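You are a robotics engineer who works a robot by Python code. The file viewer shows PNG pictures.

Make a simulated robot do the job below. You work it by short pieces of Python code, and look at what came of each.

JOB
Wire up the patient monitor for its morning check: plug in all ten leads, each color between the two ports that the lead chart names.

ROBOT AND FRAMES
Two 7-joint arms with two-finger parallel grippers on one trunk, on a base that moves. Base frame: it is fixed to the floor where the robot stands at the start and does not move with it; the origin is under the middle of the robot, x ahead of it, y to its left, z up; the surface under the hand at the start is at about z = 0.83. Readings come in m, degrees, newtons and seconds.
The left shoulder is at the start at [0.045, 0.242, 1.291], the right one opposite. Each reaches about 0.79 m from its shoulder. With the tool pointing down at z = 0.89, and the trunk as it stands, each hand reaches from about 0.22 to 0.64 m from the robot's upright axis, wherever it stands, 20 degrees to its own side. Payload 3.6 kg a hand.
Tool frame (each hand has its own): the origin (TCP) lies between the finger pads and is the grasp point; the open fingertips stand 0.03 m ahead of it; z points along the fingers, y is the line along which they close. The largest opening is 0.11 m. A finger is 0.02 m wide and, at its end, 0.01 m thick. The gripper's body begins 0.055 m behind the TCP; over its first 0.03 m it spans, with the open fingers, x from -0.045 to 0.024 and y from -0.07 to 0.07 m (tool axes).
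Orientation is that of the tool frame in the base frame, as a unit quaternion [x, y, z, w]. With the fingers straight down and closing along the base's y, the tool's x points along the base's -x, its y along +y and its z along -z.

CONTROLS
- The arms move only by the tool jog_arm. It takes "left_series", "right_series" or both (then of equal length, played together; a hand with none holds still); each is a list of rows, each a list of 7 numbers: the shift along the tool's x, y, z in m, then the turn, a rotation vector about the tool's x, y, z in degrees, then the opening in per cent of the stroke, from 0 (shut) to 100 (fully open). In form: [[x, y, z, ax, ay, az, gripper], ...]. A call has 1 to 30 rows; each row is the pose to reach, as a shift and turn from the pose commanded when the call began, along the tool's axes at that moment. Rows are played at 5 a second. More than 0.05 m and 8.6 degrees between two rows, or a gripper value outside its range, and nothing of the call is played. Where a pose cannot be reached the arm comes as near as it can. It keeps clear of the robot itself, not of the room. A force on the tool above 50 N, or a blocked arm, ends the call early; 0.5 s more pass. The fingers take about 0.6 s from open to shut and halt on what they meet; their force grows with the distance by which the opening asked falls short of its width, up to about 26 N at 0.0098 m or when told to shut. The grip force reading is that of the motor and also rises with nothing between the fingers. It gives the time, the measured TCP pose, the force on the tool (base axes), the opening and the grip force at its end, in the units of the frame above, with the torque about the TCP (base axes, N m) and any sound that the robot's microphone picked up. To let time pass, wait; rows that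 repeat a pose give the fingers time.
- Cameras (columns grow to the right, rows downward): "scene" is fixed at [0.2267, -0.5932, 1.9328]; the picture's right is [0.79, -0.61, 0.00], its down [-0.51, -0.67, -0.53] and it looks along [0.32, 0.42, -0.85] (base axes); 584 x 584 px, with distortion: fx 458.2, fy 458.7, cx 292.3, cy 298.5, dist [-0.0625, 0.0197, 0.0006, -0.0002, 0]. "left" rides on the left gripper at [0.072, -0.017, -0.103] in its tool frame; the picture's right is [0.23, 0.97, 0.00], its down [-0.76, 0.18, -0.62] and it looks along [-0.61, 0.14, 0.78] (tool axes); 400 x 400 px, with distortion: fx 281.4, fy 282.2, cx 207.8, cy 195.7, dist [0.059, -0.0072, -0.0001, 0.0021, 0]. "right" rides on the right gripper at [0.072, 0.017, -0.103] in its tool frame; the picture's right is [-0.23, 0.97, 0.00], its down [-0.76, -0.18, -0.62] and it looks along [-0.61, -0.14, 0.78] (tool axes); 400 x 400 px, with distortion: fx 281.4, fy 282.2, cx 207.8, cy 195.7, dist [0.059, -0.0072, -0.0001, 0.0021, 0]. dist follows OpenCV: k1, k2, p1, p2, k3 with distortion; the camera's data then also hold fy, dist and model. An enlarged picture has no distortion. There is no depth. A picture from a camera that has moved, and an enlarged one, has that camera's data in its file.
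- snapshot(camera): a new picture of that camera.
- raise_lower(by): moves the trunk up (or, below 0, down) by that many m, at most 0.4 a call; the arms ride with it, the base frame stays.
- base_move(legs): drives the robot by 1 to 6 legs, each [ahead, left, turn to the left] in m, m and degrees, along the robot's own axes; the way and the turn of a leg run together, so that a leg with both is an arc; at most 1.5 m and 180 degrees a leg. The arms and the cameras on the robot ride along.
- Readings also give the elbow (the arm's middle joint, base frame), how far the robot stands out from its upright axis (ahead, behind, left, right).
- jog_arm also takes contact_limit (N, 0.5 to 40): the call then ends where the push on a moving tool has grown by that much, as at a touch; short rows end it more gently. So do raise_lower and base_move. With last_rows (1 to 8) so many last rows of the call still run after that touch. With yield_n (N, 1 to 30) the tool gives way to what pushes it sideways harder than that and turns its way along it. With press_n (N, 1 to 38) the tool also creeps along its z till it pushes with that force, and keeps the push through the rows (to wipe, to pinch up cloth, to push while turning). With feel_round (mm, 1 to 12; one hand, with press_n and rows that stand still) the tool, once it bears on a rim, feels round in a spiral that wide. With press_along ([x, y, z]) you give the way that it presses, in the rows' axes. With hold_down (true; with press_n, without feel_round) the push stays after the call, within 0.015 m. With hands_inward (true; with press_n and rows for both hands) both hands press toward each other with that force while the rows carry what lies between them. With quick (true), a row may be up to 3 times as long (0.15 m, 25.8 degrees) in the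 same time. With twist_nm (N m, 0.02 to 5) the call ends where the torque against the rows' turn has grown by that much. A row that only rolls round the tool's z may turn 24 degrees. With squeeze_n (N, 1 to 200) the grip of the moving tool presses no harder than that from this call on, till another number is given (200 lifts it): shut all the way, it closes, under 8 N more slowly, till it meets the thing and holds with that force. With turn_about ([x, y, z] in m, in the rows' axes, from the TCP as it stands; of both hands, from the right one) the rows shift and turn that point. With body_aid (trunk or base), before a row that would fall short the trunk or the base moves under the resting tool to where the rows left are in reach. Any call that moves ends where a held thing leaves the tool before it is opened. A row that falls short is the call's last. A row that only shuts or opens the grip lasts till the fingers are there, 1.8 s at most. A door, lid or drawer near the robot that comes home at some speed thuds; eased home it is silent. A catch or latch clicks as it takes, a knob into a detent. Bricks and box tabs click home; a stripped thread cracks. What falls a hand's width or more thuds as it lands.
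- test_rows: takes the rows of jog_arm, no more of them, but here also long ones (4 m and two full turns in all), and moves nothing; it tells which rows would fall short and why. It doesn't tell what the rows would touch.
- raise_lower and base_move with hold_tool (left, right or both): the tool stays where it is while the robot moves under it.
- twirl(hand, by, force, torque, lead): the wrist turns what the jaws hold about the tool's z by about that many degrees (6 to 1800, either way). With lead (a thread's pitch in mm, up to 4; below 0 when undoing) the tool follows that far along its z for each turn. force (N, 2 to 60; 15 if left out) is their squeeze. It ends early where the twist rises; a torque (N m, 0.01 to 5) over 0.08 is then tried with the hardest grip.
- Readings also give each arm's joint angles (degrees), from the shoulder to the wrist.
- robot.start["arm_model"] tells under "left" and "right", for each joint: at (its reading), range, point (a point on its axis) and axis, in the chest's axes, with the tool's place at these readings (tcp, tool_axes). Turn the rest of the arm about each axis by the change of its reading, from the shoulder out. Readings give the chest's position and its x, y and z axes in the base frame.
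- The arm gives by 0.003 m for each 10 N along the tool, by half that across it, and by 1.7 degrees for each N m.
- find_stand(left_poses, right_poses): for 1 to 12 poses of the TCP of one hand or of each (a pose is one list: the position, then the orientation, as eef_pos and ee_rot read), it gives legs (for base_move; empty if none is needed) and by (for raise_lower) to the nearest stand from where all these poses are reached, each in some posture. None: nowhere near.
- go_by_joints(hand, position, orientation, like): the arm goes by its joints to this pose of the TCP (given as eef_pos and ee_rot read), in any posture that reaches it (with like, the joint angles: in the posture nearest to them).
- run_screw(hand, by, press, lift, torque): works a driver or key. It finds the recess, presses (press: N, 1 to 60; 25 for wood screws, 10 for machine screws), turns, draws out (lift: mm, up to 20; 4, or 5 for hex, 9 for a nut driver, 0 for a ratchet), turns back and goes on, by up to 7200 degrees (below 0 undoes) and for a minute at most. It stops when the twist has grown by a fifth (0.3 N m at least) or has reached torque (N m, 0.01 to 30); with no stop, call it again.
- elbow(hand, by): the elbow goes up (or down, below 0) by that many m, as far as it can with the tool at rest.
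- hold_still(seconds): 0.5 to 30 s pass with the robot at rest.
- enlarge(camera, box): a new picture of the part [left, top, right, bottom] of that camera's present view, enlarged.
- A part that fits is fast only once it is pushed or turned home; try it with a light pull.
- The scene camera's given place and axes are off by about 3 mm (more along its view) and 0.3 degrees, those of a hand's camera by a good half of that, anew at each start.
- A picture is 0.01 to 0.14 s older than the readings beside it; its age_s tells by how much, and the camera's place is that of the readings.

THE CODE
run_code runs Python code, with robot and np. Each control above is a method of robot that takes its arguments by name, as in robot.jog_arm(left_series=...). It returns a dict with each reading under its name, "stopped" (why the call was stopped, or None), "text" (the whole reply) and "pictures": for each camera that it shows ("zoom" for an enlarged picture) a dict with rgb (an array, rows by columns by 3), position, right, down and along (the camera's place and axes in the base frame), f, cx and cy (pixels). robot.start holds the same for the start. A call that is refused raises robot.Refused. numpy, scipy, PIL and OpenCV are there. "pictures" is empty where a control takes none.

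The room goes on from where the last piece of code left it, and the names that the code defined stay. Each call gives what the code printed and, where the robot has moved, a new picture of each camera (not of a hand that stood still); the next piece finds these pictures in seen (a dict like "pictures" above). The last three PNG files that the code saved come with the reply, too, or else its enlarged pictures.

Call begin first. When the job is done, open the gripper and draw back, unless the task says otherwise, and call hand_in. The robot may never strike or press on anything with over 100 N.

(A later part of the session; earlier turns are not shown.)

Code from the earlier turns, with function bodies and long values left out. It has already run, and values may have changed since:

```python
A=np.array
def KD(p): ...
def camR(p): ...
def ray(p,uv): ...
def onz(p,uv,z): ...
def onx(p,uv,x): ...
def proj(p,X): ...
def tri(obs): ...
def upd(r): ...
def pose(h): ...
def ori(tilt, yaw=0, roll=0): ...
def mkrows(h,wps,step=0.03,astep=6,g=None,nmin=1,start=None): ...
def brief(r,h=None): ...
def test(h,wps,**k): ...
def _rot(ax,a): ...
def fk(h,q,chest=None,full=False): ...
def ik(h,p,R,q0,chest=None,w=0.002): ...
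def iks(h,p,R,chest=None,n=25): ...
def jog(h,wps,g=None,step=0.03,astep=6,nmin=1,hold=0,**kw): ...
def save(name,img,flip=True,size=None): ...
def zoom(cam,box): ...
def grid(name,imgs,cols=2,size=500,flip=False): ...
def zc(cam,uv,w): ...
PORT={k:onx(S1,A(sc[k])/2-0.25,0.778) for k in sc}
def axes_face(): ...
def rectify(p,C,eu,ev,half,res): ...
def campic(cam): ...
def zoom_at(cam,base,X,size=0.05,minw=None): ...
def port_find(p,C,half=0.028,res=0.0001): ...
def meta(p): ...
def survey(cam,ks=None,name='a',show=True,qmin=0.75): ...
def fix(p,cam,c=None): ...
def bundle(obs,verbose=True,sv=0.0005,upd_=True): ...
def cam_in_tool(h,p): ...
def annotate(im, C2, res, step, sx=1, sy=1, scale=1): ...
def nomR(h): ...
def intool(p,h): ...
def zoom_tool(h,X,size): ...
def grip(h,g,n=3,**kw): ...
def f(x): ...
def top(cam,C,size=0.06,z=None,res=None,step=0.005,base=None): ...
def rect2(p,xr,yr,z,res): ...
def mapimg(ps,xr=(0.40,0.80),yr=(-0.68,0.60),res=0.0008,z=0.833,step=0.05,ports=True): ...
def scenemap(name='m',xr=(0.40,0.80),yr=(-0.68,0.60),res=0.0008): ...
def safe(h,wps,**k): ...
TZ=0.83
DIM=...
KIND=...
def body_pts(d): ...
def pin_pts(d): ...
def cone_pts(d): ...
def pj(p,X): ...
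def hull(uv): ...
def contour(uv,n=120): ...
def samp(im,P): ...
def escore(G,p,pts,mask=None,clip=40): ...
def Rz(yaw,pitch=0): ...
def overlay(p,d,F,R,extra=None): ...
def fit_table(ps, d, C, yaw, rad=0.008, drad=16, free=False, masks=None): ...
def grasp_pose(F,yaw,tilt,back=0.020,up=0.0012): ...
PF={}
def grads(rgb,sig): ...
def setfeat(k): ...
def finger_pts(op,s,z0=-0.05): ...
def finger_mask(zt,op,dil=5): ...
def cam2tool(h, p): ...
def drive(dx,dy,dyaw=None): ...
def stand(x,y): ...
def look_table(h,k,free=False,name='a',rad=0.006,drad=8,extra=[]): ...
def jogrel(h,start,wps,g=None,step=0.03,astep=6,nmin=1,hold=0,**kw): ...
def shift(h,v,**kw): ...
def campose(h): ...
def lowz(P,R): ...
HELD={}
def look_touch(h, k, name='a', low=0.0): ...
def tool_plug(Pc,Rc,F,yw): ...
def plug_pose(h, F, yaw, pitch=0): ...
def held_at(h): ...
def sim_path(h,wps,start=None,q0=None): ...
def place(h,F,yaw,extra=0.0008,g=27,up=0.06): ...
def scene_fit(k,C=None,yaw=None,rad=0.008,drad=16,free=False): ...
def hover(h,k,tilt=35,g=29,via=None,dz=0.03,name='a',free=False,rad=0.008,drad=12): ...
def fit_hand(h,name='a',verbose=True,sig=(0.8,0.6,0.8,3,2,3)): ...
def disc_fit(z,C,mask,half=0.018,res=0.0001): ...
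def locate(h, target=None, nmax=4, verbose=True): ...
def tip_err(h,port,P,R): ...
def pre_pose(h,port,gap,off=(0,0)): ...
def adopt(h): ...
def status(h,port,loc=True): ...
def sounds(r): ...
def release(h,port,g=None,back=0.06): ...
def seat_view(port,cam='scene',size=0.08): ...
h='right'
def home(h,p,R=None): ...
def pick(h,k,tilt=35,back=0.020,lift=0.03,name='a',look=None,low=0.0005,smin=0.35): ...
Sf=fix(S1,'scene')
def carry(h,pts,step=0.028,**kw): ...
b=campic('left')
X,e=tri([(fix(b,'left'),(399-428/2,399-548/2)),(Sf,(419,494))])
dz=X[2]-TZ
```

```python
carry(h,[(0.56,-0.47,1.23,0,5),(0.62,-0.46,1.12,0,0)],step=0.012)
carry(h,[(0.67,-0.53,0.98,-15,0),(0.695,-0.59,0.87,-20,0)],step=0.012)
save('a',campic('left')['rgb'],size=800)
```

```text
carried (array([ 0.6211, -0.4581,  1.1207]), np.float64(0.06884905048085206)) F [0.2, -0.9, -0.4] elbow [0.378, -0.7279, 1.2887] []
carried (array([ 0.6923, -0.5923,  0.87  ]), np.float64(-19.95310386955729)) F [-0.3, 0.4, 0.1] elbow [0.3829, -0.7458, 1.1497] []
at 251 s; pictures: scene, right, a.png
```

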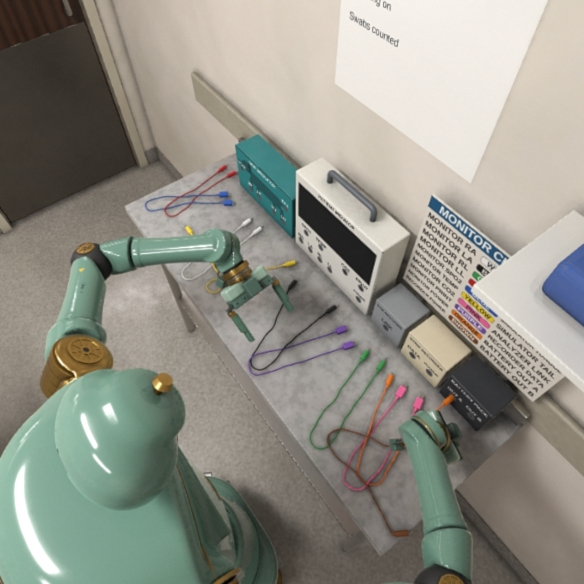

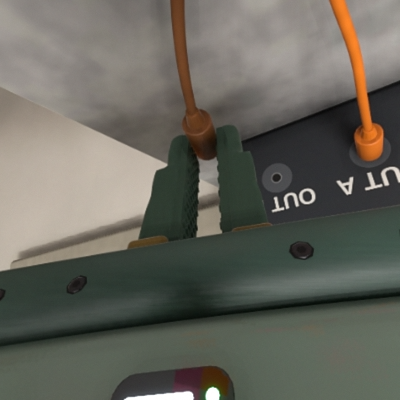

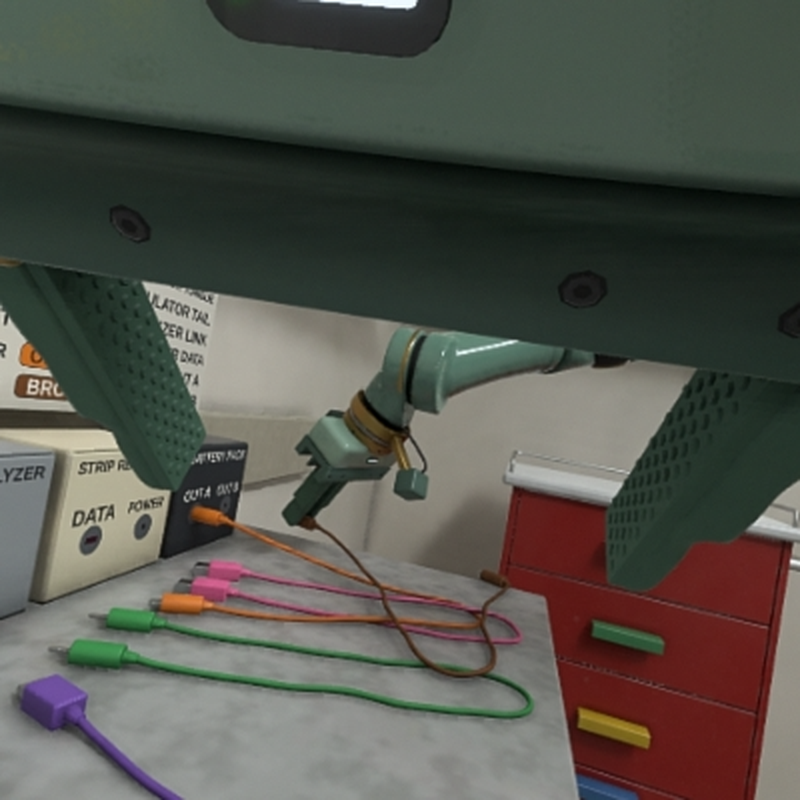

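```python
print(onz(Sf,(400,533),0.837))
place(h,(0.695,-0.595),-22,g=27,up=0.03)
k='brown2'
lk=look_table(h,k,name=None,rad=0.014,drad=28)
lk=hover(h,k,name=None)
pick(h,k,look=lk)
def lineup(h,port,via=None,name='b'):
    P,R=pre_pose(h,port,0.012)
    safe(h,(via or [])+[(P+[-0.025,0,0.02],R),(P,R)],step=0.022,hold=1)
    Pt,Rt,outs,n=locate(h,port);print(tip_err(h,port,Pt,Rt))
    if name and outs: grid(name,outs,cols=4,size=250)
    return Pt,Rt,n
def insert(h,port,start=None,lim=15,over=0.010):
    ex,ey,ez=axes_face();d=DIM[KIND[HELD[h]['k'][:-1]]]
    Pt,Rt=start[:2] if start else locate(h,port,verbose=False)[:2]
    jogrel(h,(Pt,Rt),[pre_pose(h,port,0.004)],step=0.004,hold=1)
    Pt,Rt,e,n=status(h,port);assert n>=1
    if np.hypot(e[1],e[2])>0.8:
        jogrel(h,(Pt,Rt),[pre_pose(h,port,0.003)],step=0.004,hold=2);Pt,Rt,e,n=status(h,port)
    P,R=pre_pose(h,port,0.002);P2,_=pre_pose(h,port,-0.006)
    r=jogrel(h,(Pt,Rt),[(P,R),(P2,R)],step=0.0006,contact_limit=5.5);s=[x for x in sounds(r) if 'heard' in x]
    Pt,Rt,e,n=status(h,port)
    if e[0]<2.3: print('NOT IN');return False
    gap=d['pin']-e[0]/1000
    r=shift(h,ex*min(gap+0.0065,0.017),step=0.0006,contact_limit=lim);s+=[x for x in sounds(r) if 'heard' in x]
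    Pt,Rt,e,n=status(h,port);print(s)
    return bool(s) and d['pin']*1000-e[0]<1.2
st=lineup(h,'OUTB')
```

```text
[ 0.4659 -0.6592  0.837 ]
brown2 F [ 0.6931 -0.5941  0.8368] yaw -28.5 score 0.54 moved [-1.5  0.5  0. ] cam-tcp [ 1.3 -0.6 -3. ] [-0.01  0.04 -0.16]
brown2 F [ 0.6925 -0.5937  0.8368] yaw -28.4 score 0.51 moved [-0.6  0.4  0. ] cam-tcp [-1.2  0.7 -1. ] [ 0.13 -0.03  0.16]
touch low tcp 0.0004 dz -0.0006 [ 0.6938 -0.5942  0.8368] -28.4 0.54
open 0.0124 F [0.3, -1.2, 0.6]
in hand brown2 dx,dy,dz,pitch,yaw,roll [ 1.22  0.06  0.75  0.86 -0.46  0.  ] score 0.39 open 0.0124
locate [('OUTA', 94, 0.03)] cam shift [-0.11 -0.76  1.25] true-tcp [-0.36  0.23 -0.15]
(array([-10.7992,   1.0658,  -0.9705]), array([ 0.0204,  0.1826, -0.3537]))
at 268 s; pictures: scene, right, a.png, b.png
```

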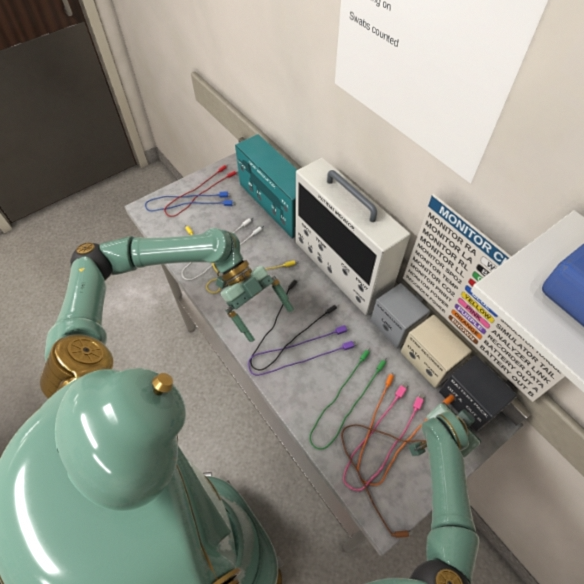

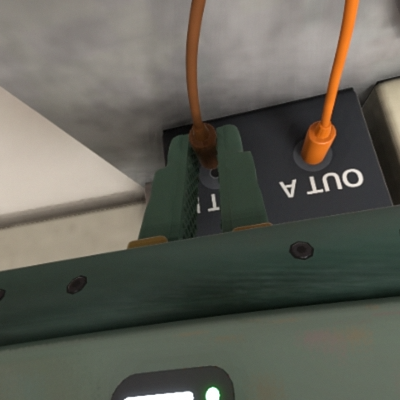

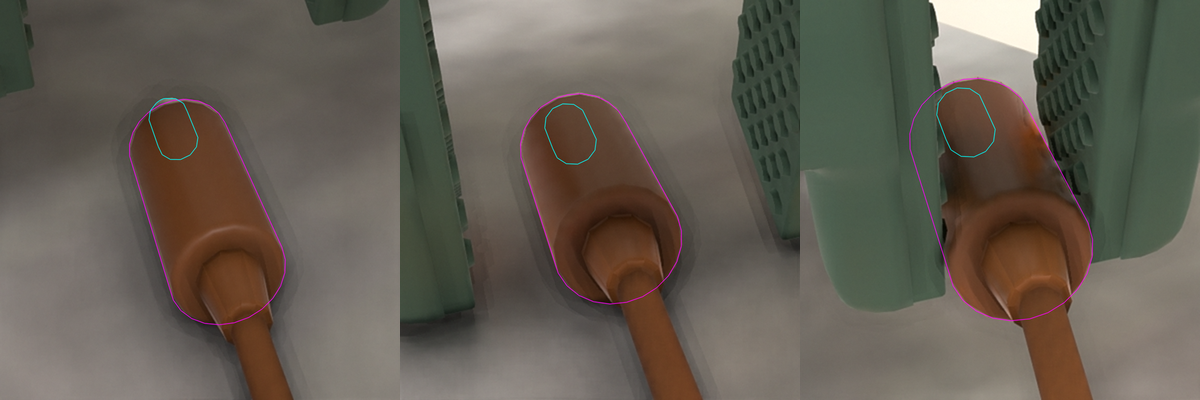

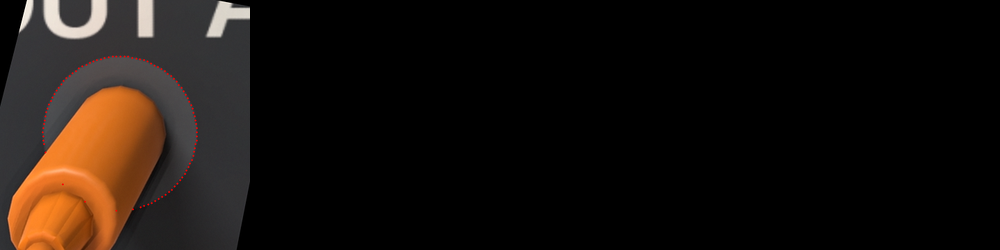

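```python
ok=insert(h,'OUTB',st);print(ok)
if ok:
    release(h,'OUTB');safe(h,[((0.56,-0.56,1.0),ori(30,-10))],hold=1)
    o,z=scene_fit('brown1',C=(0.466,-0.659),yaw=-35)
    grid('a',[seat_view('OUTB'),o],size=500)
```

```text
tip [-4.46 -0.8  -0.53] body gap 13.96 ang [-0.  -0.   0.4] n 1 F [-0.2, -0.9, 0.7] M [0.05, -0.01, -0.02] open 0.0124
tip [-2.38 -0.2   0.01] body gap 11.88 ang [ 0.   0.1 -0.3] n 1 F [-0.6, -0.3, -0.3] M [0.03, -0.02, -0.01] open 0.0124
STOPPED: stopped in row 15 (right hand): the force on the tool changed by as much as was asked; the commanded pose now lies on the row's line, as far along as the tool got
tip [ 3.82  0.09 -0.04] body gap 5.68 ang [ 0.  -0.3  0.5] n 1 F [-1.1, -0.1, 1.7] M [0.01, -0.02, -0.01] open 0.0123
tip [10.23 -0.01 -0.12] body gap -0.73 ang [ 0.1 -0.6  0.1] n 1 F [-13.8, 0.2, 1.6] M [-0.03, 0.25, 0.01] open 0.0123
['heard: snap']
True
released OUTB brown2 []
scene brown1 [ 0.4786 -0.6708  0.8368] -33.2 0.55
at 284 s; pictures: scene, right, a.png
```

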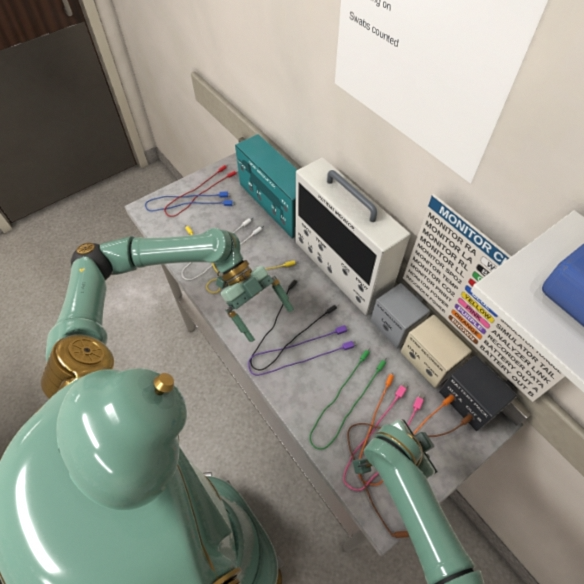

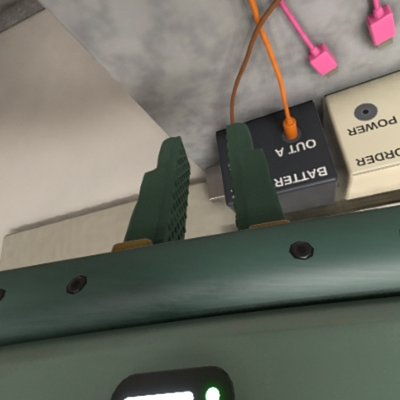

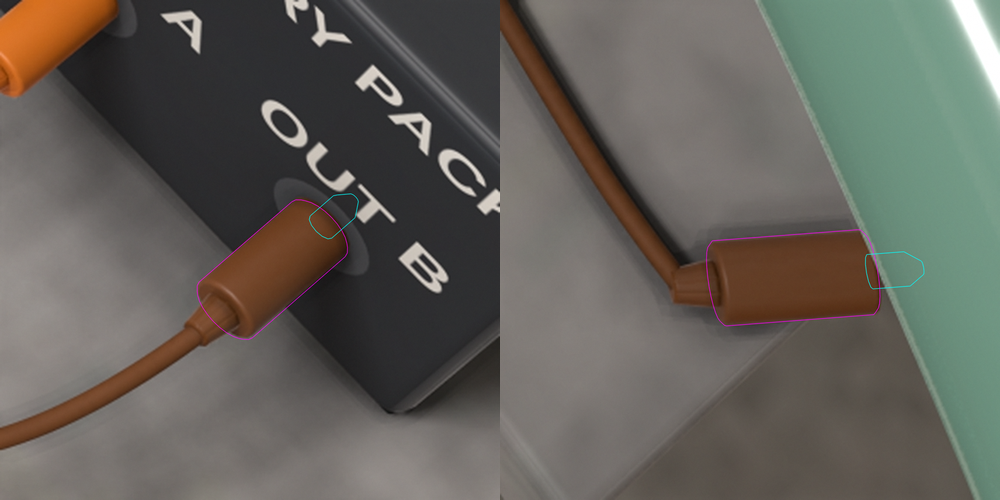

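```python
safe('left',[((0.52,-0.02,1.10),ori(35,-20))],hold=1)
stand(0.04,-0.22)
k='brown1';F,yw=PF[k]
for t in(15,25):
    P,R=grasp_pose(F,yw,t);wps=[(P+[0,0,0.1],R),(P,R)];print(t,test(h,wps));sim_path(h,wps)
lk=hover(h,k,tilt=20,name='a',dz=0.04)
o,z=scene_fit('brown1');save('b',o,flip=False,size=500)
```

```text
base [0.0363, -0.2199, 0.1] None [0.545, 0.302, 0.613, 0.52]
15 every row is in reach
[ 0.4634 -0.6608  0.9619] [ 63.  84. -60. 118.  99. -97.  98.] 0.0 elbow [ 0.17 -0.77  1.17]
[ 0.4634 -0.6608  0.8619] [ 41.  78. -53. 112.  82. -84.  94.] 0.0 elbow [ 0.17 -0.76  1.12]
25 every row is in reach
[ 0.459  -0.6579  0.9618] [ 48.  86. -49. 126.  85. -92. 104.] 0.0 elbow [ 0.15 -0.77  1.17]
[ 0.459  -0.6579  0.8618] [ 22.  77. -36. 119.  66. -83. 101.] 0.0 elbow [ 0.15 -0.76  1.11]
brown1 F [ 0.4797 -0.6719  0.8368] yaw -33.2 score 0.54 moved [ 1.1 -1.1  0. ] cam-tcp [ 0.9 -2.1  0.1] [-0.23 -0.07 -0.15]
scene brown1 [ 0.4715 -0.666   0.8368] -37.8 0.15
at 291 s; pictures: scene, right, left, a.png, b.png
```

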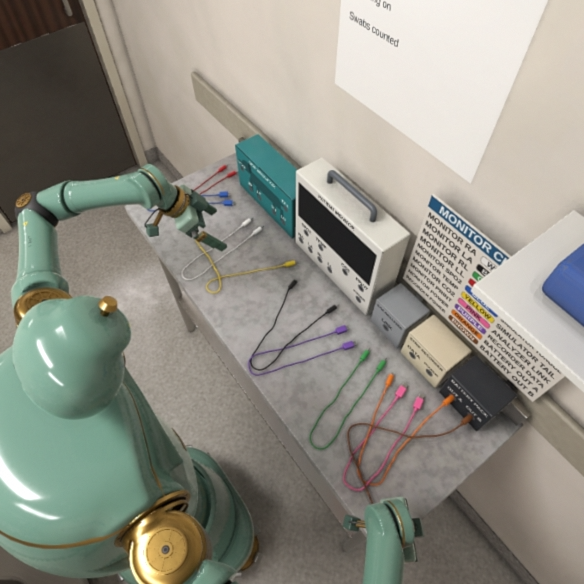

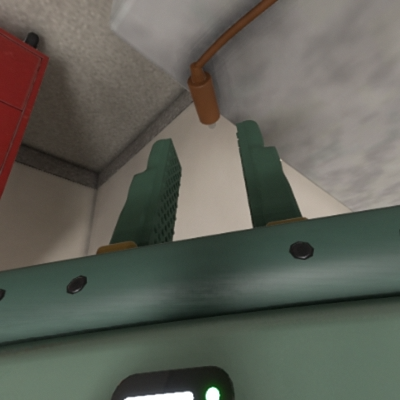

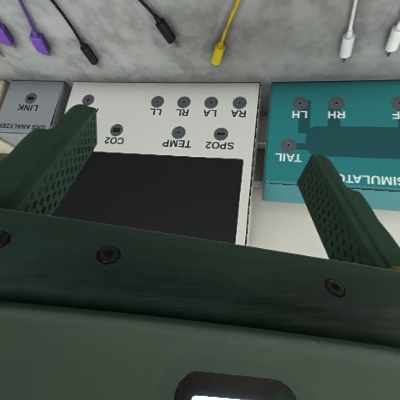

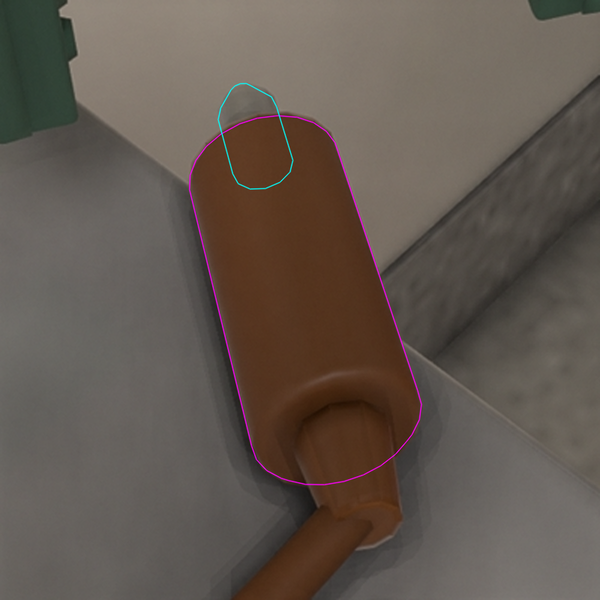

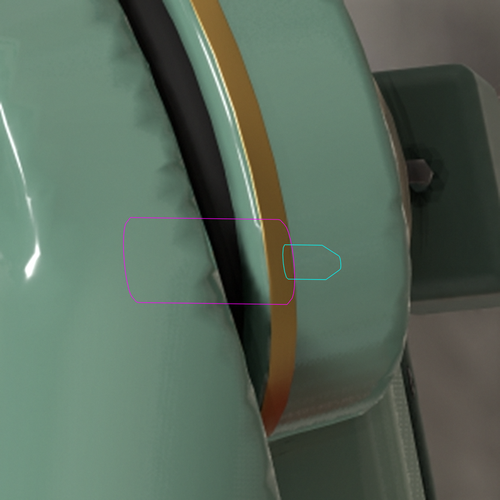

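```python
PF[k]=(A([0.4797,-0.6719,0.8368]),-33.2)
lk=look_table(h,k,name=None)
pick(h,k,tilt=20,back=0.019,look=lk)
carry(h,[(0.50,-0.65,0.92,-30),(0.63,-0.625,0.91,-15),(0.645,-0.622,0.87,-12)],step=0.015)
```

```text
brown1 F [ 0.4797 -0.6719  0.8368] yaw -33.2 score 0.56 moved [0. 0. 0.] cam-tcp [ 0.9 -2.1  0.1] [-0.23 -0.07 -0.15]
touch low tcp 0.0015 dz 0.0005 [ 0.4769 -0.6707  0.8368] -33.2 0.49
open 0.0124 F [0.2, 0.3, 1.0]
in hand brown1 dx,dy,dz,pitch,yaw,roll [ 0.05  0.07 -0.05  0.81 -0.04  0.01] score 0.28 open 0.0124
carried (array([ 0.6431, -0.6209,  0.8691]), np.float64(-12.381869776843123)) F [0.2, -0.5, -0.6] elbow [0.3028, -0.7028, 1.1627] []
at 304 s; pictures: scene, right, a.png
```

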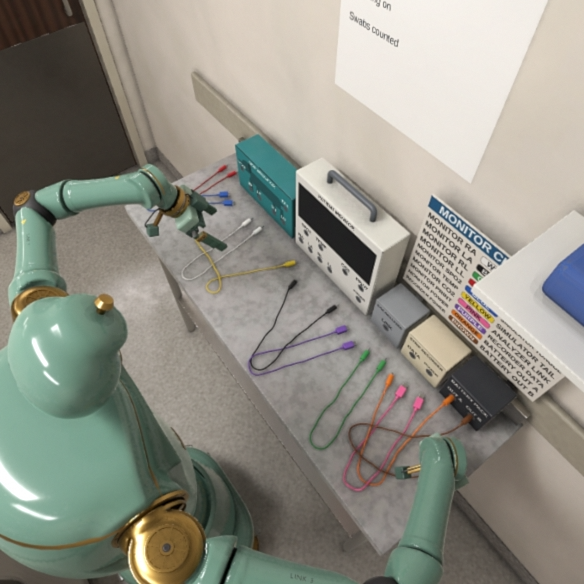

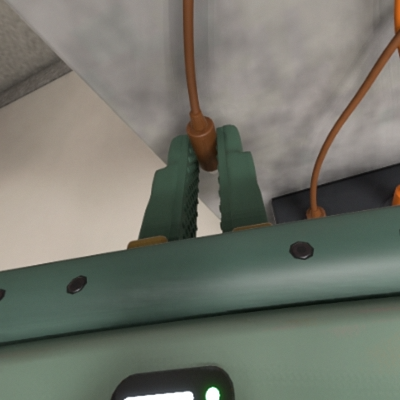

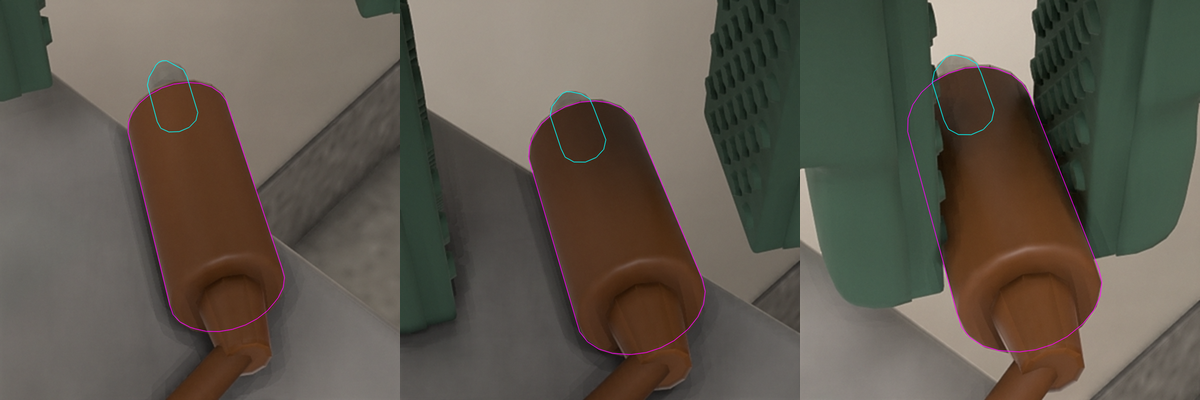

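```python
place(h,(0.645,-0.615),-12,g=26,up=0.08)
look_table(h,'brown1',name=None,rad=0.012,drad=24)
safe(h,[((0.50,-0.66,1.08),ori(30,0))])
stand(0.04,0.0)
safe(h,[((0.42,-0.55,1.08),ori(10,-10))],hold=1)
safe('left',[((0.50,0.50,1.10),ori(30,0))],hold=1)
scenemap()
```

```text
brown1 F [ 0.6467 -0.6234  0.8368] yaw -18.6 score 0.58 moved [ 0.8 -9.   0. ] cam-tcp [ 0.8 -1.3  0.4] [-0.07 -0.02  0.07]
base [0.0409, 0.0027, 0.0] None [0.523, 0.305, 0.614, 0.616]
at 316 s; pictures: scene, right, left, m.png
```

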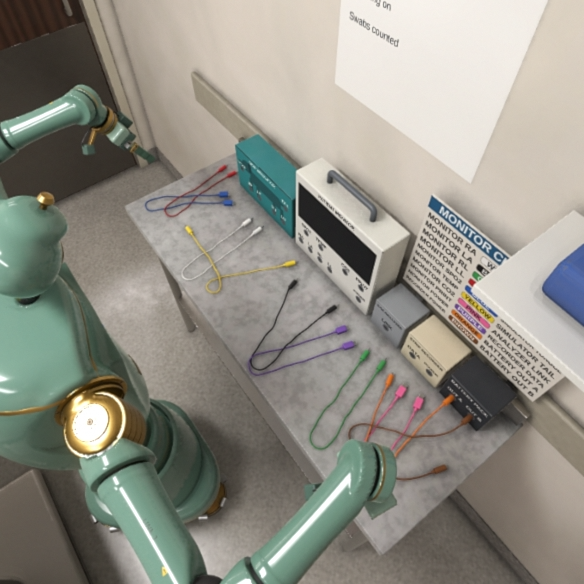

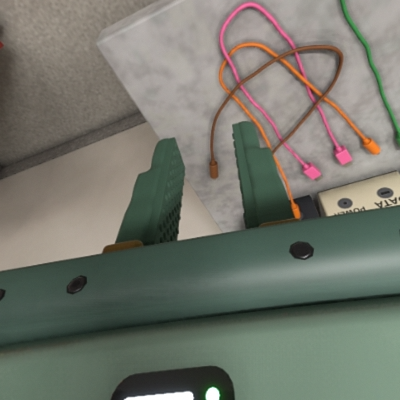

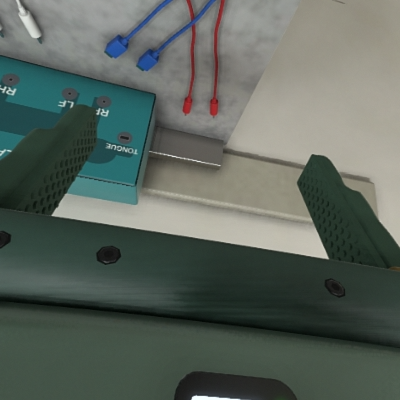

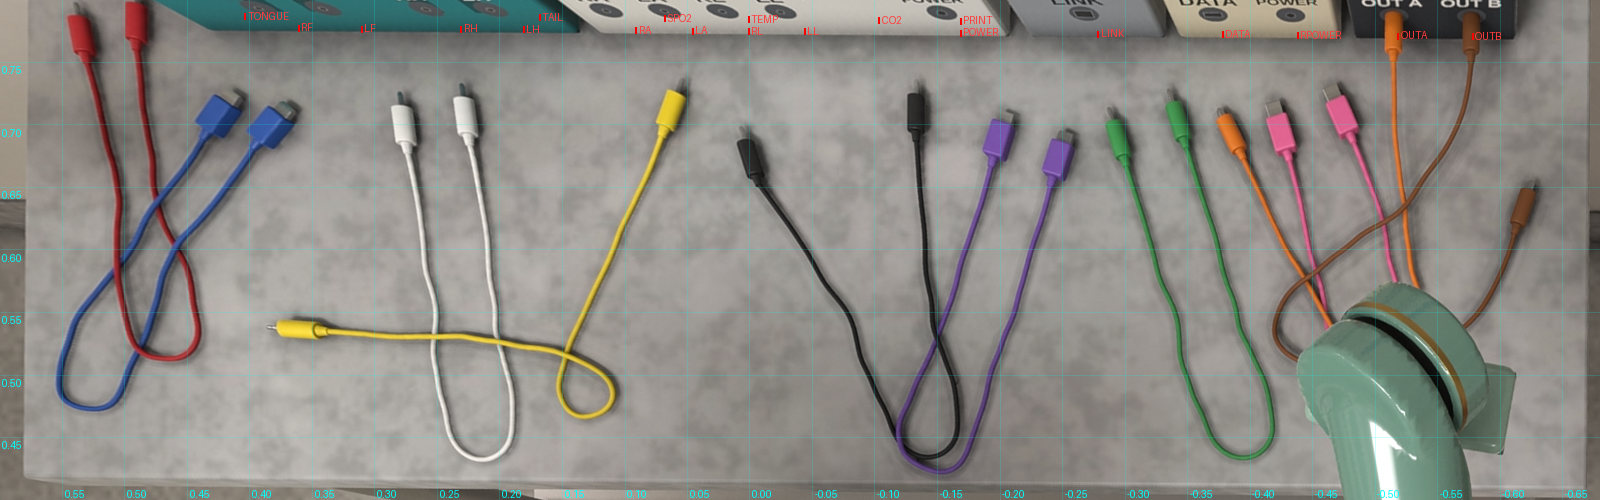

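```python
h='left';k='yellow1';scene_fit(k)
P,R=grasp_pose(*PF[k],25)
lk=hover(h,k,tilt=25,via=[(P+[-0.08,0.15,0.17],ori(28,-10))],name=None)
pick(h,k,tilt=25,look=lk)
carry(h,[(0.68,0.09,0.97,-10),(0.60,0.24,1.0,35),(0.51,0.37,0.93,62),(0.48,0.41,0.87,70)],step=0.02)
```

```text
scene yellow1 [0.7235 0.0561 0.8368] -19.9 0.9
yellow1 F [0.724  0.0563 0.8368] yaw -19.9 score 0.86 moved [0.6 0.2 0. ] cam-tcp [-1.1 -1.4  0. ] [ 0.03  0.09 -0.01]
touch low tcp 0.0012 dz -0.0009 [0.7238 0.0568 0.8368] -19.9 0.86
open 0.0121 F [0.3, -0.9, 0.3]
in hand yellow1 dx,dy,dz,pitch,yaw,roll [0.3  0.02 0.25 1.11 0.01 0.  ] score 0.45 open 0.0121
carried (array([0.479 , 0.411 , 0.8717]), np.float64(70.16217609126497)) F [0.5, -0.4, 0.6] elbow [0.2508, 0.5193, 1.1304] []
at 334 s; pictures: scene, left, a.png
```

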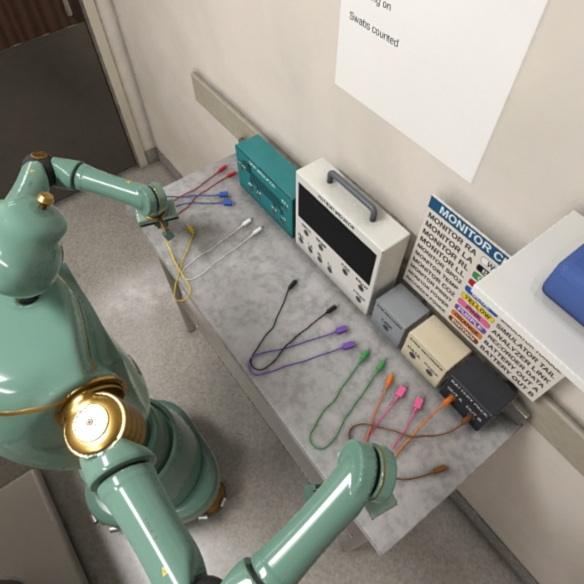

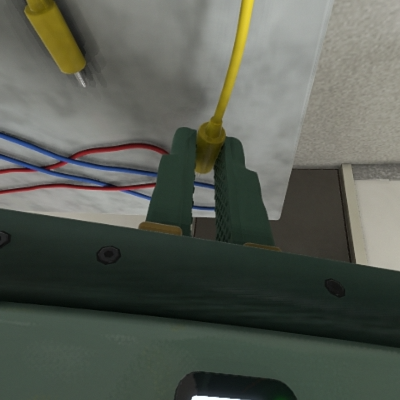

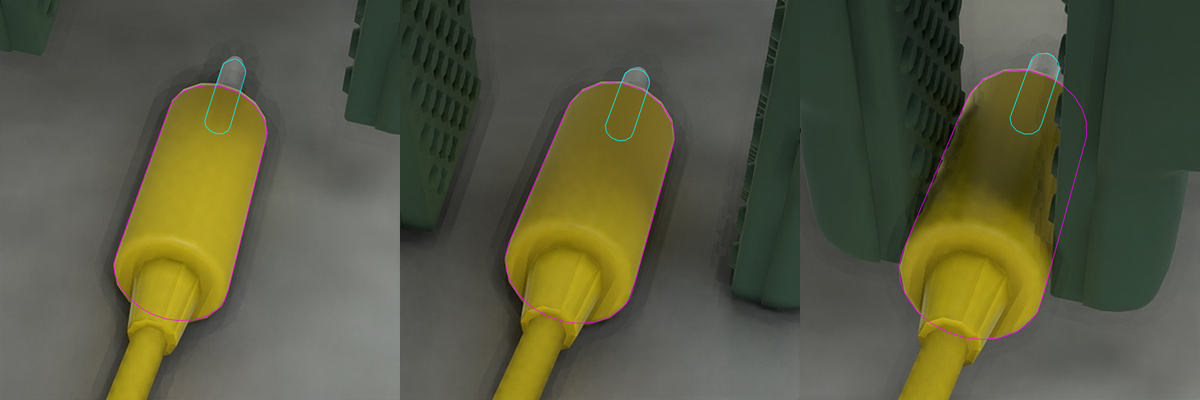

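```python
scenemap(xr=(0.33,0.80),yr=(-0.05,0.6),res=0.0006)
```

```text
at 334 s; pictures: m.png
```

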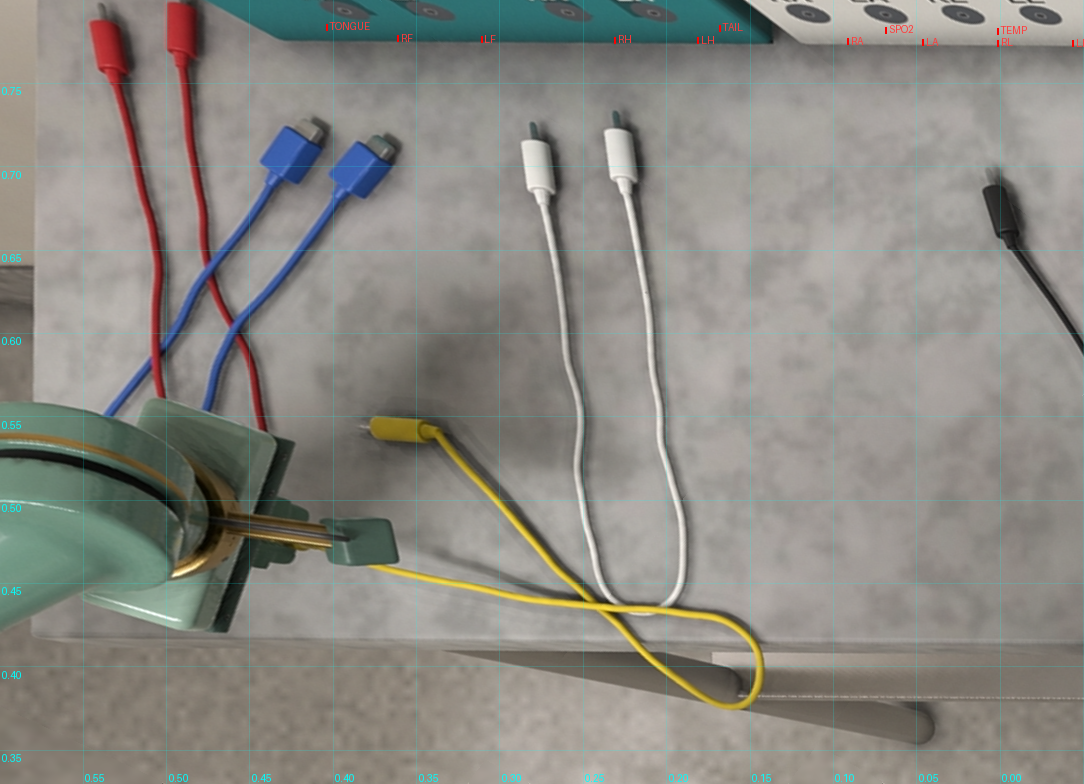

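```python
carry(h,[(0.478,0.455,0.865,72)],step=0.01)
place(h,(0.478,0.455),72,g=26,up=0.08)
look_table(h,'yellow1',name=None,rad=0.012,drad=24)
safe(h,[((0.56,0.52,1.08),ori(30,0))],hold=1)
r=upd(robot.hold_still(seconds=2))
scenemap(xr=(0.33,0.80),yr=(-0.05,0.6),res=0.0006)
```

```text
carried (array([0.4769, 0.4542, 0.8638]), np.float64(71.76775348074683)) F [0.0, 0.7, -0.3] elbow [0.2261, 0.5317, 1.1377] []
yellow1 F [0.4917 0.4467 0.8368] yaw 73.1 score 0.85 moved [14.2 -8.1  0. ] cam-tcp [ 0.7 -0.3 -0.9] [-0.01  0.02  0.07]
at 347 s; pictures: scene, left, m.png
```

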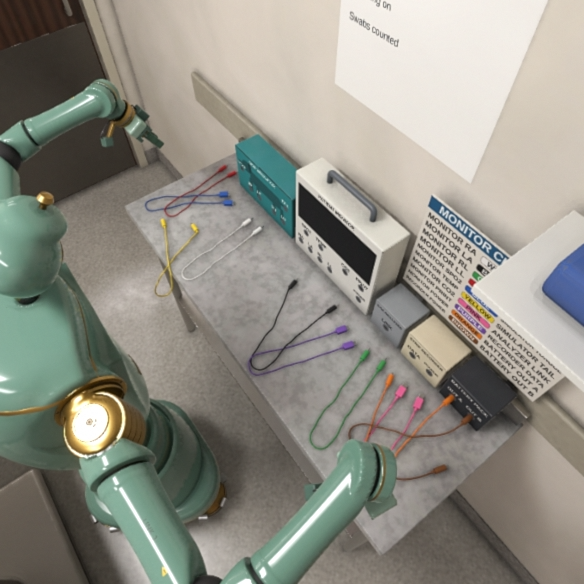

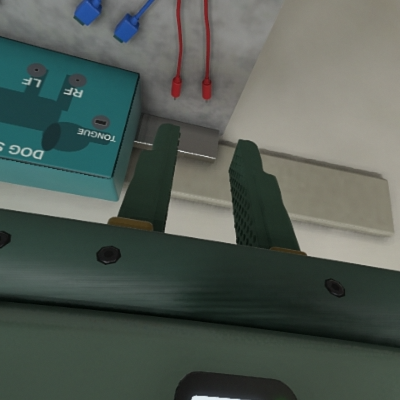

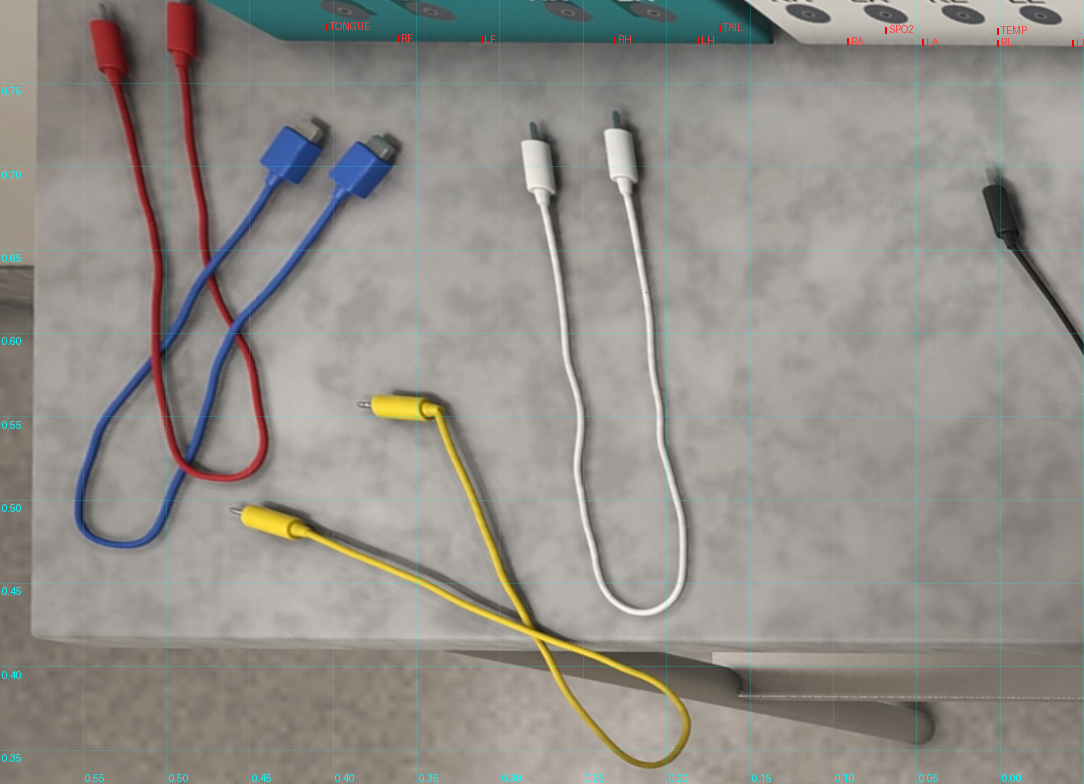

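```python
z1=zc('scene',(172,258),100)['rgb']
r=upd(robot.hold_still(seconds=10))
z2=zc('scene',(172,258),100)['rgb']
grid('a',[z1,z2,np.abs(z1.astype(int)-z2).clip(0,63).astype('uint8')*4],cols=3,size=500)
```

```text
at 357 s; pictures: scene, a.png
```

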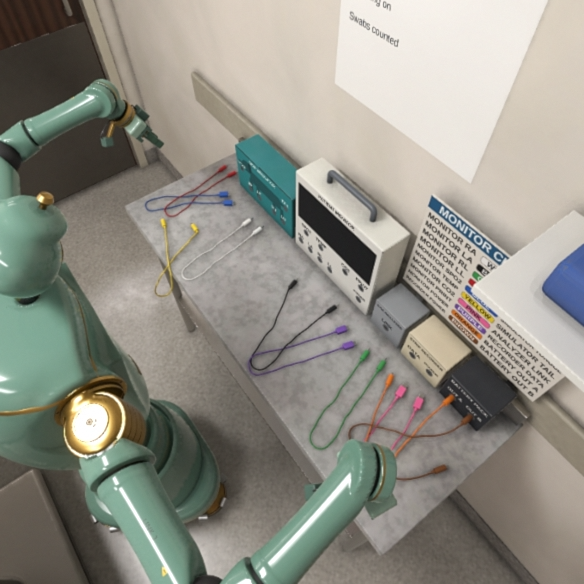

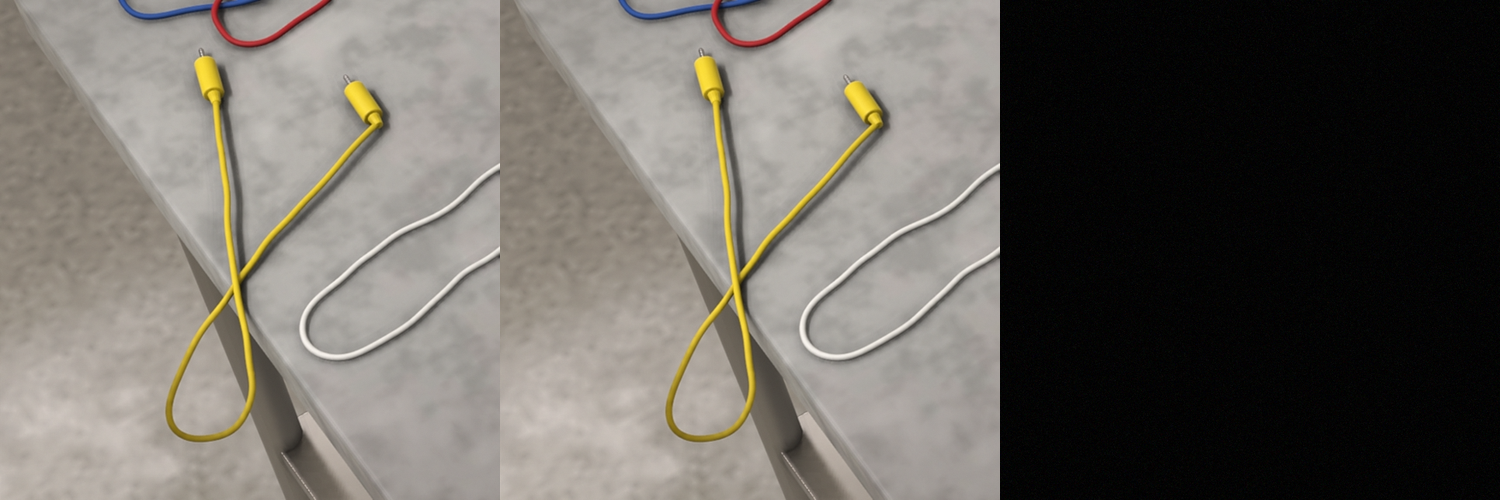

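```python
h='left';k='white1';scene_fit(k)
lk=hover(h,k,name=None)
pick(h,k,look=lk)
st=lineup(h,'RF')
```

```text
scene white1 [0.7118 0.2756 0.8368] 7.7 0.89
white1 F [0.713  0.2762 0.8368] yaw 7.6 score 0.83 moved [1.2 0.6 0. ] cam-tcp [-0.2 -0.5  0.3] [ 0.02  0.1  -0.01]
touch low tcp 0.0007 dz -0.0006 [0.7122 0.2751 0.8368] 7.6 0.8
open 0.0124 F [0.3, -0.4, 0.2]
in hand white1 dx,dy,dz,pitch,yaw,roll [ 0.24 -0.14 -0.36  0.1   0.79  0.  ] score 0.49 open 0.0124
locate [('LF', 120, 0.04)] cam shift [-0.6   1.43 -0.65] true-tcp [-0.8  -0.99 -1.63]
(array([-12.1197,  -1.208 ,   0.2282]), array([ 0.0206, -0.1457,  0.0433]))
at 369 s; pictures: scene, left, a.png, b.png
```

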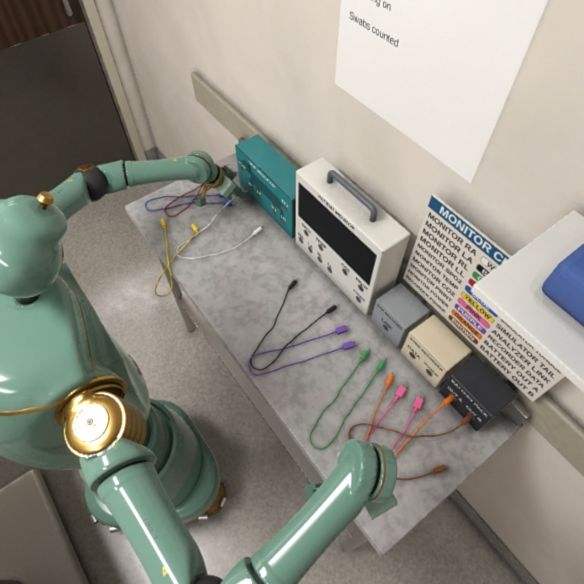

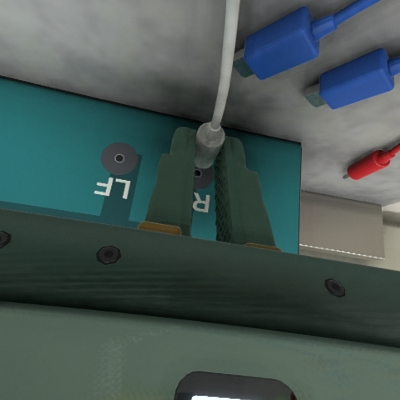

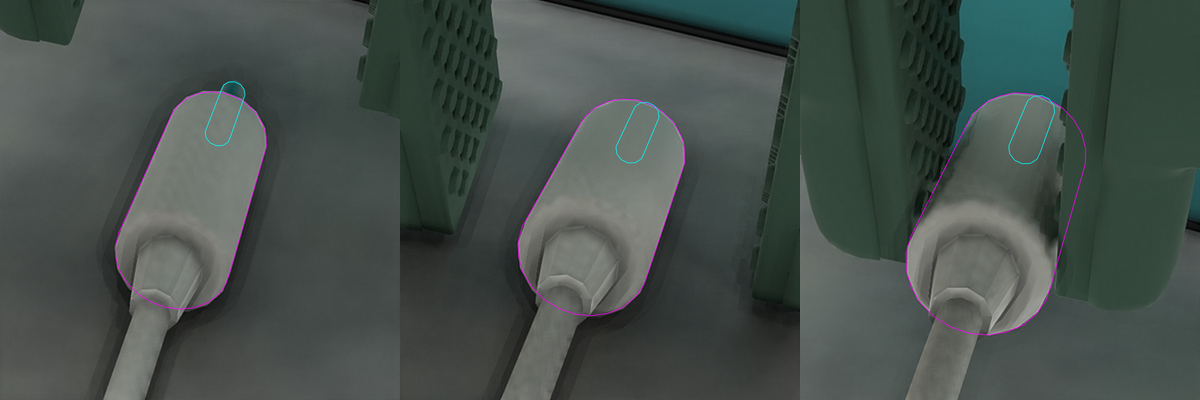

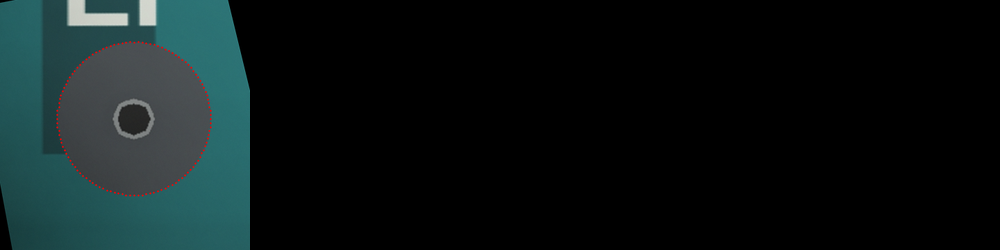

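```python
ys=A([PORT[k][1] for k in PORT]);xs=A([PORT[k][0] for k in PORT]);c=np.polyfit(ys,xs,1);print(c,np.degrees(c[0]),((xs-np.polyval(c,ys))*1000).round(1))
PORT0={k:v.copy() for k,v in PORT.items()}
for k_ in PORT:
    PORT[k_][0]=np.polyval(c,PORT[k_][1]);PORT[k_][2]=min((0.87,0.925,0.94),key=lambda z:abs(z-PORT[k_][2]))
FYAW=-float(np.degrees(c[0]));ex,ey,ez=axes_face()
print({k:round(v[1],4) for k,v in PORT.items()})
ok=insert(h,'RF');print(ok)
if ok:
    release(h,'RF')
    k='white2';scene_fit(k)
    lk=hover(h,k,name='a')
    grid('b',[seat_view('RF')],cols=1,size=500)
```

```text
[0.0071 0.7723] 0.40844144054878856 [-0.6  0.1 -0.2  0.1  0.2  0.4  0.1 -0.  -0.   0.1  0.2 -0.1 -0.1 -0.1  0.   0.   0.  -0.2  0.  -0.1]
{'TONGUE': np.float64(0.4042), 'RF': np.float64(0.3613), 'LF': np.float64(0.3111), 'RH': np.float64(0.2312), 'LH': np.float64(0.1813), 'TAIL': np.float64(0.1685), 'RA': np.float64(0.0915), 'LA': np.float64(0.0463), 'RL': np.float64(0.0014), 'LL': np.float64(-0.0435), 'SPO2': np.float64(0.0685), 'TEMP': np.float64(0.0015), 'CO2': np.float64(-0.1032), 'PRINT': np.float64(-0.1681), 'POWER': np.float64(-0.1682), 'LINK': np.float64(-0.2781), 'DATA': np.float64(-0.378), 'RPOWER': np.float64(-0.4377), 'OUTA': np.float64(-0.518), 'OUTB': np.float64(-0.5778)}
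tip [-4.16 -0.59 -0.51] body gap 17.46 ang [ 0.1 -0.1  0.1] n 1 F [-0.6, -0.3, 0.0] M [0.02, -0.02, -0.01] open 0.0124
tip [ 4.25 -0.51  0.17] body gap 9.05 ang [ 0.1 -0.1 -0.2] n 1 F [-4.5, -1.2, -0.3] M [-0.03, 0.13, -0.04] open 0.0123
STOPPED: stopped in row 23 (left hand): the force on the tool changed by as much as was asked; the commanded pose now lies on the row's line, as far along as the tool got
tip [14.06 -0.18 -0.05] body gap -0.76 ang [-0.3 -0.6  0. ] n 1 F [-5.3, 0.3, 0.4] M [0.0, 0.03, -0.03] open 0.0123
['heard: snap']
True
released RF white1 []
scene white2 [0.7195 0.2257 0.8368] 9.5 0.89
white2 F [0.7219 0.2274 0.8368] yaw 9.7 score 0.81 moved [2.4 1.7 0. ] cam-tcp [ 0.5 -0.1 -0.4] [ 0.11 -0.15 -0.1 ]
at 385 s; pictures: scene, left, a.png, b.png
```

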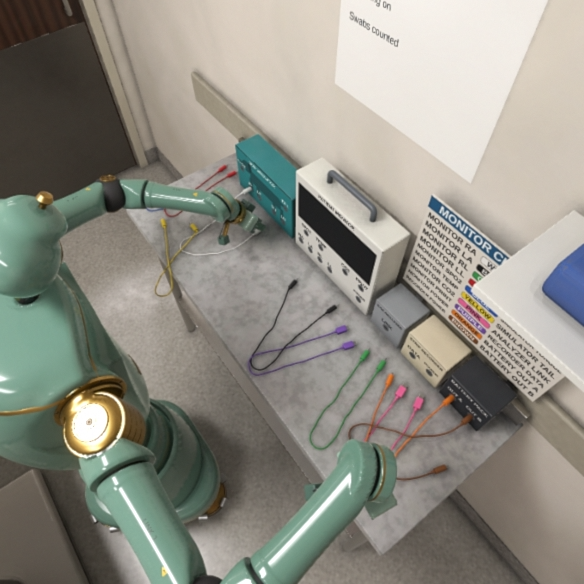

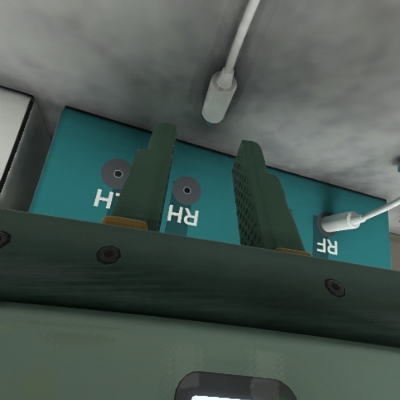

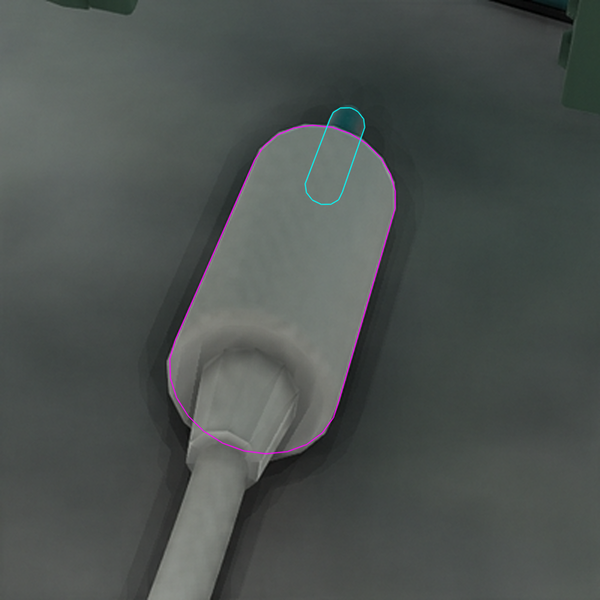

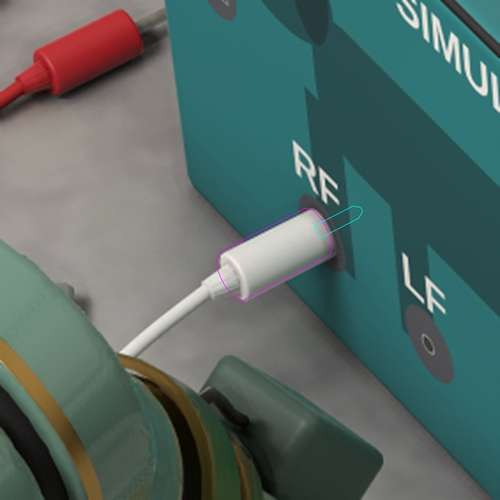

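```python
pick(h,k,look=lk)
st=lineup(h,'RA',via=[plug_pose(h,(0.70,0.20,0.92),0)])
ok=insert(h,'RA',st);print(ok)
if ok:
    release(h,'RA');safe(h,[((0.58,0.3,1.05),ori(30,0)),((0.54,0.52,1.08),ori(30,0))],hold=1)
    scenemap(xr=(0.33,0.80),yr=(-0.4,0.6),res=0.0007)
```

```text
touch low tcp 0.0012 dz -0.0001 [0.7194 0.2265 0.8368] 9.8 0.81
open 0.0119 F [0.0, 0.7, 1.2]
in hand white2 dx,dy,dz,pitch,yaw,roll [ 0.6  -0.1   0.56  1.08 -0.02 -0.01] score 0.45 open 0.0119
locate [('LA', 120, 0.07), ('LH', 120, 0.22), ('RL', 120, 0.13)] cam shift [ 0.35  0.14 -0.31] true-tcp [-0.8 -0.  -0. ]
(array([-13.4706,  -0.4629,  -2.212 ]), array([-0.243 , -0.0457, -0.0151]))
tip [-3.34 -1.04 -0.15] body gap 16.64 ang [0.1 0.  0.2] n 3 F [-0.8, -0.9, -0.3] M [0.02, 0.0, 0.0] open 0.0119
tip [-3.2  -0.28  0.04] body gap 16.50 ang [0.2 0.1 0.2] n 3 F [0.3, 0.7, 0.4] M [-0.02, -0.02, 0.02] open 0.0119
tip [ 3.75 -0.2  -0.21] body gap 9.55 ang [ 0.1 -0.6 -0.1] n 3 F [-4.8, 0.9, -1.3] M [0.02, 0.13, 0.0] open 0.0119
STOPPED: stopped in row 26 (left hand): the force on the tool changed by as much as was asked; the commanded pose now lies on the row's line, as far along as the tool got
tip [13.29 -0.14 -0.05] body gap 0.01 ang [-0. -1. -0.] n 3 F [-8.2, 1.5, 1.2] M [0.02, 0.19, 0.0] open 0.0119
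['heard: snap']
True
released RA white2 []
at 416 s; pictures: scene, left, a.png, b.png, m.png
```

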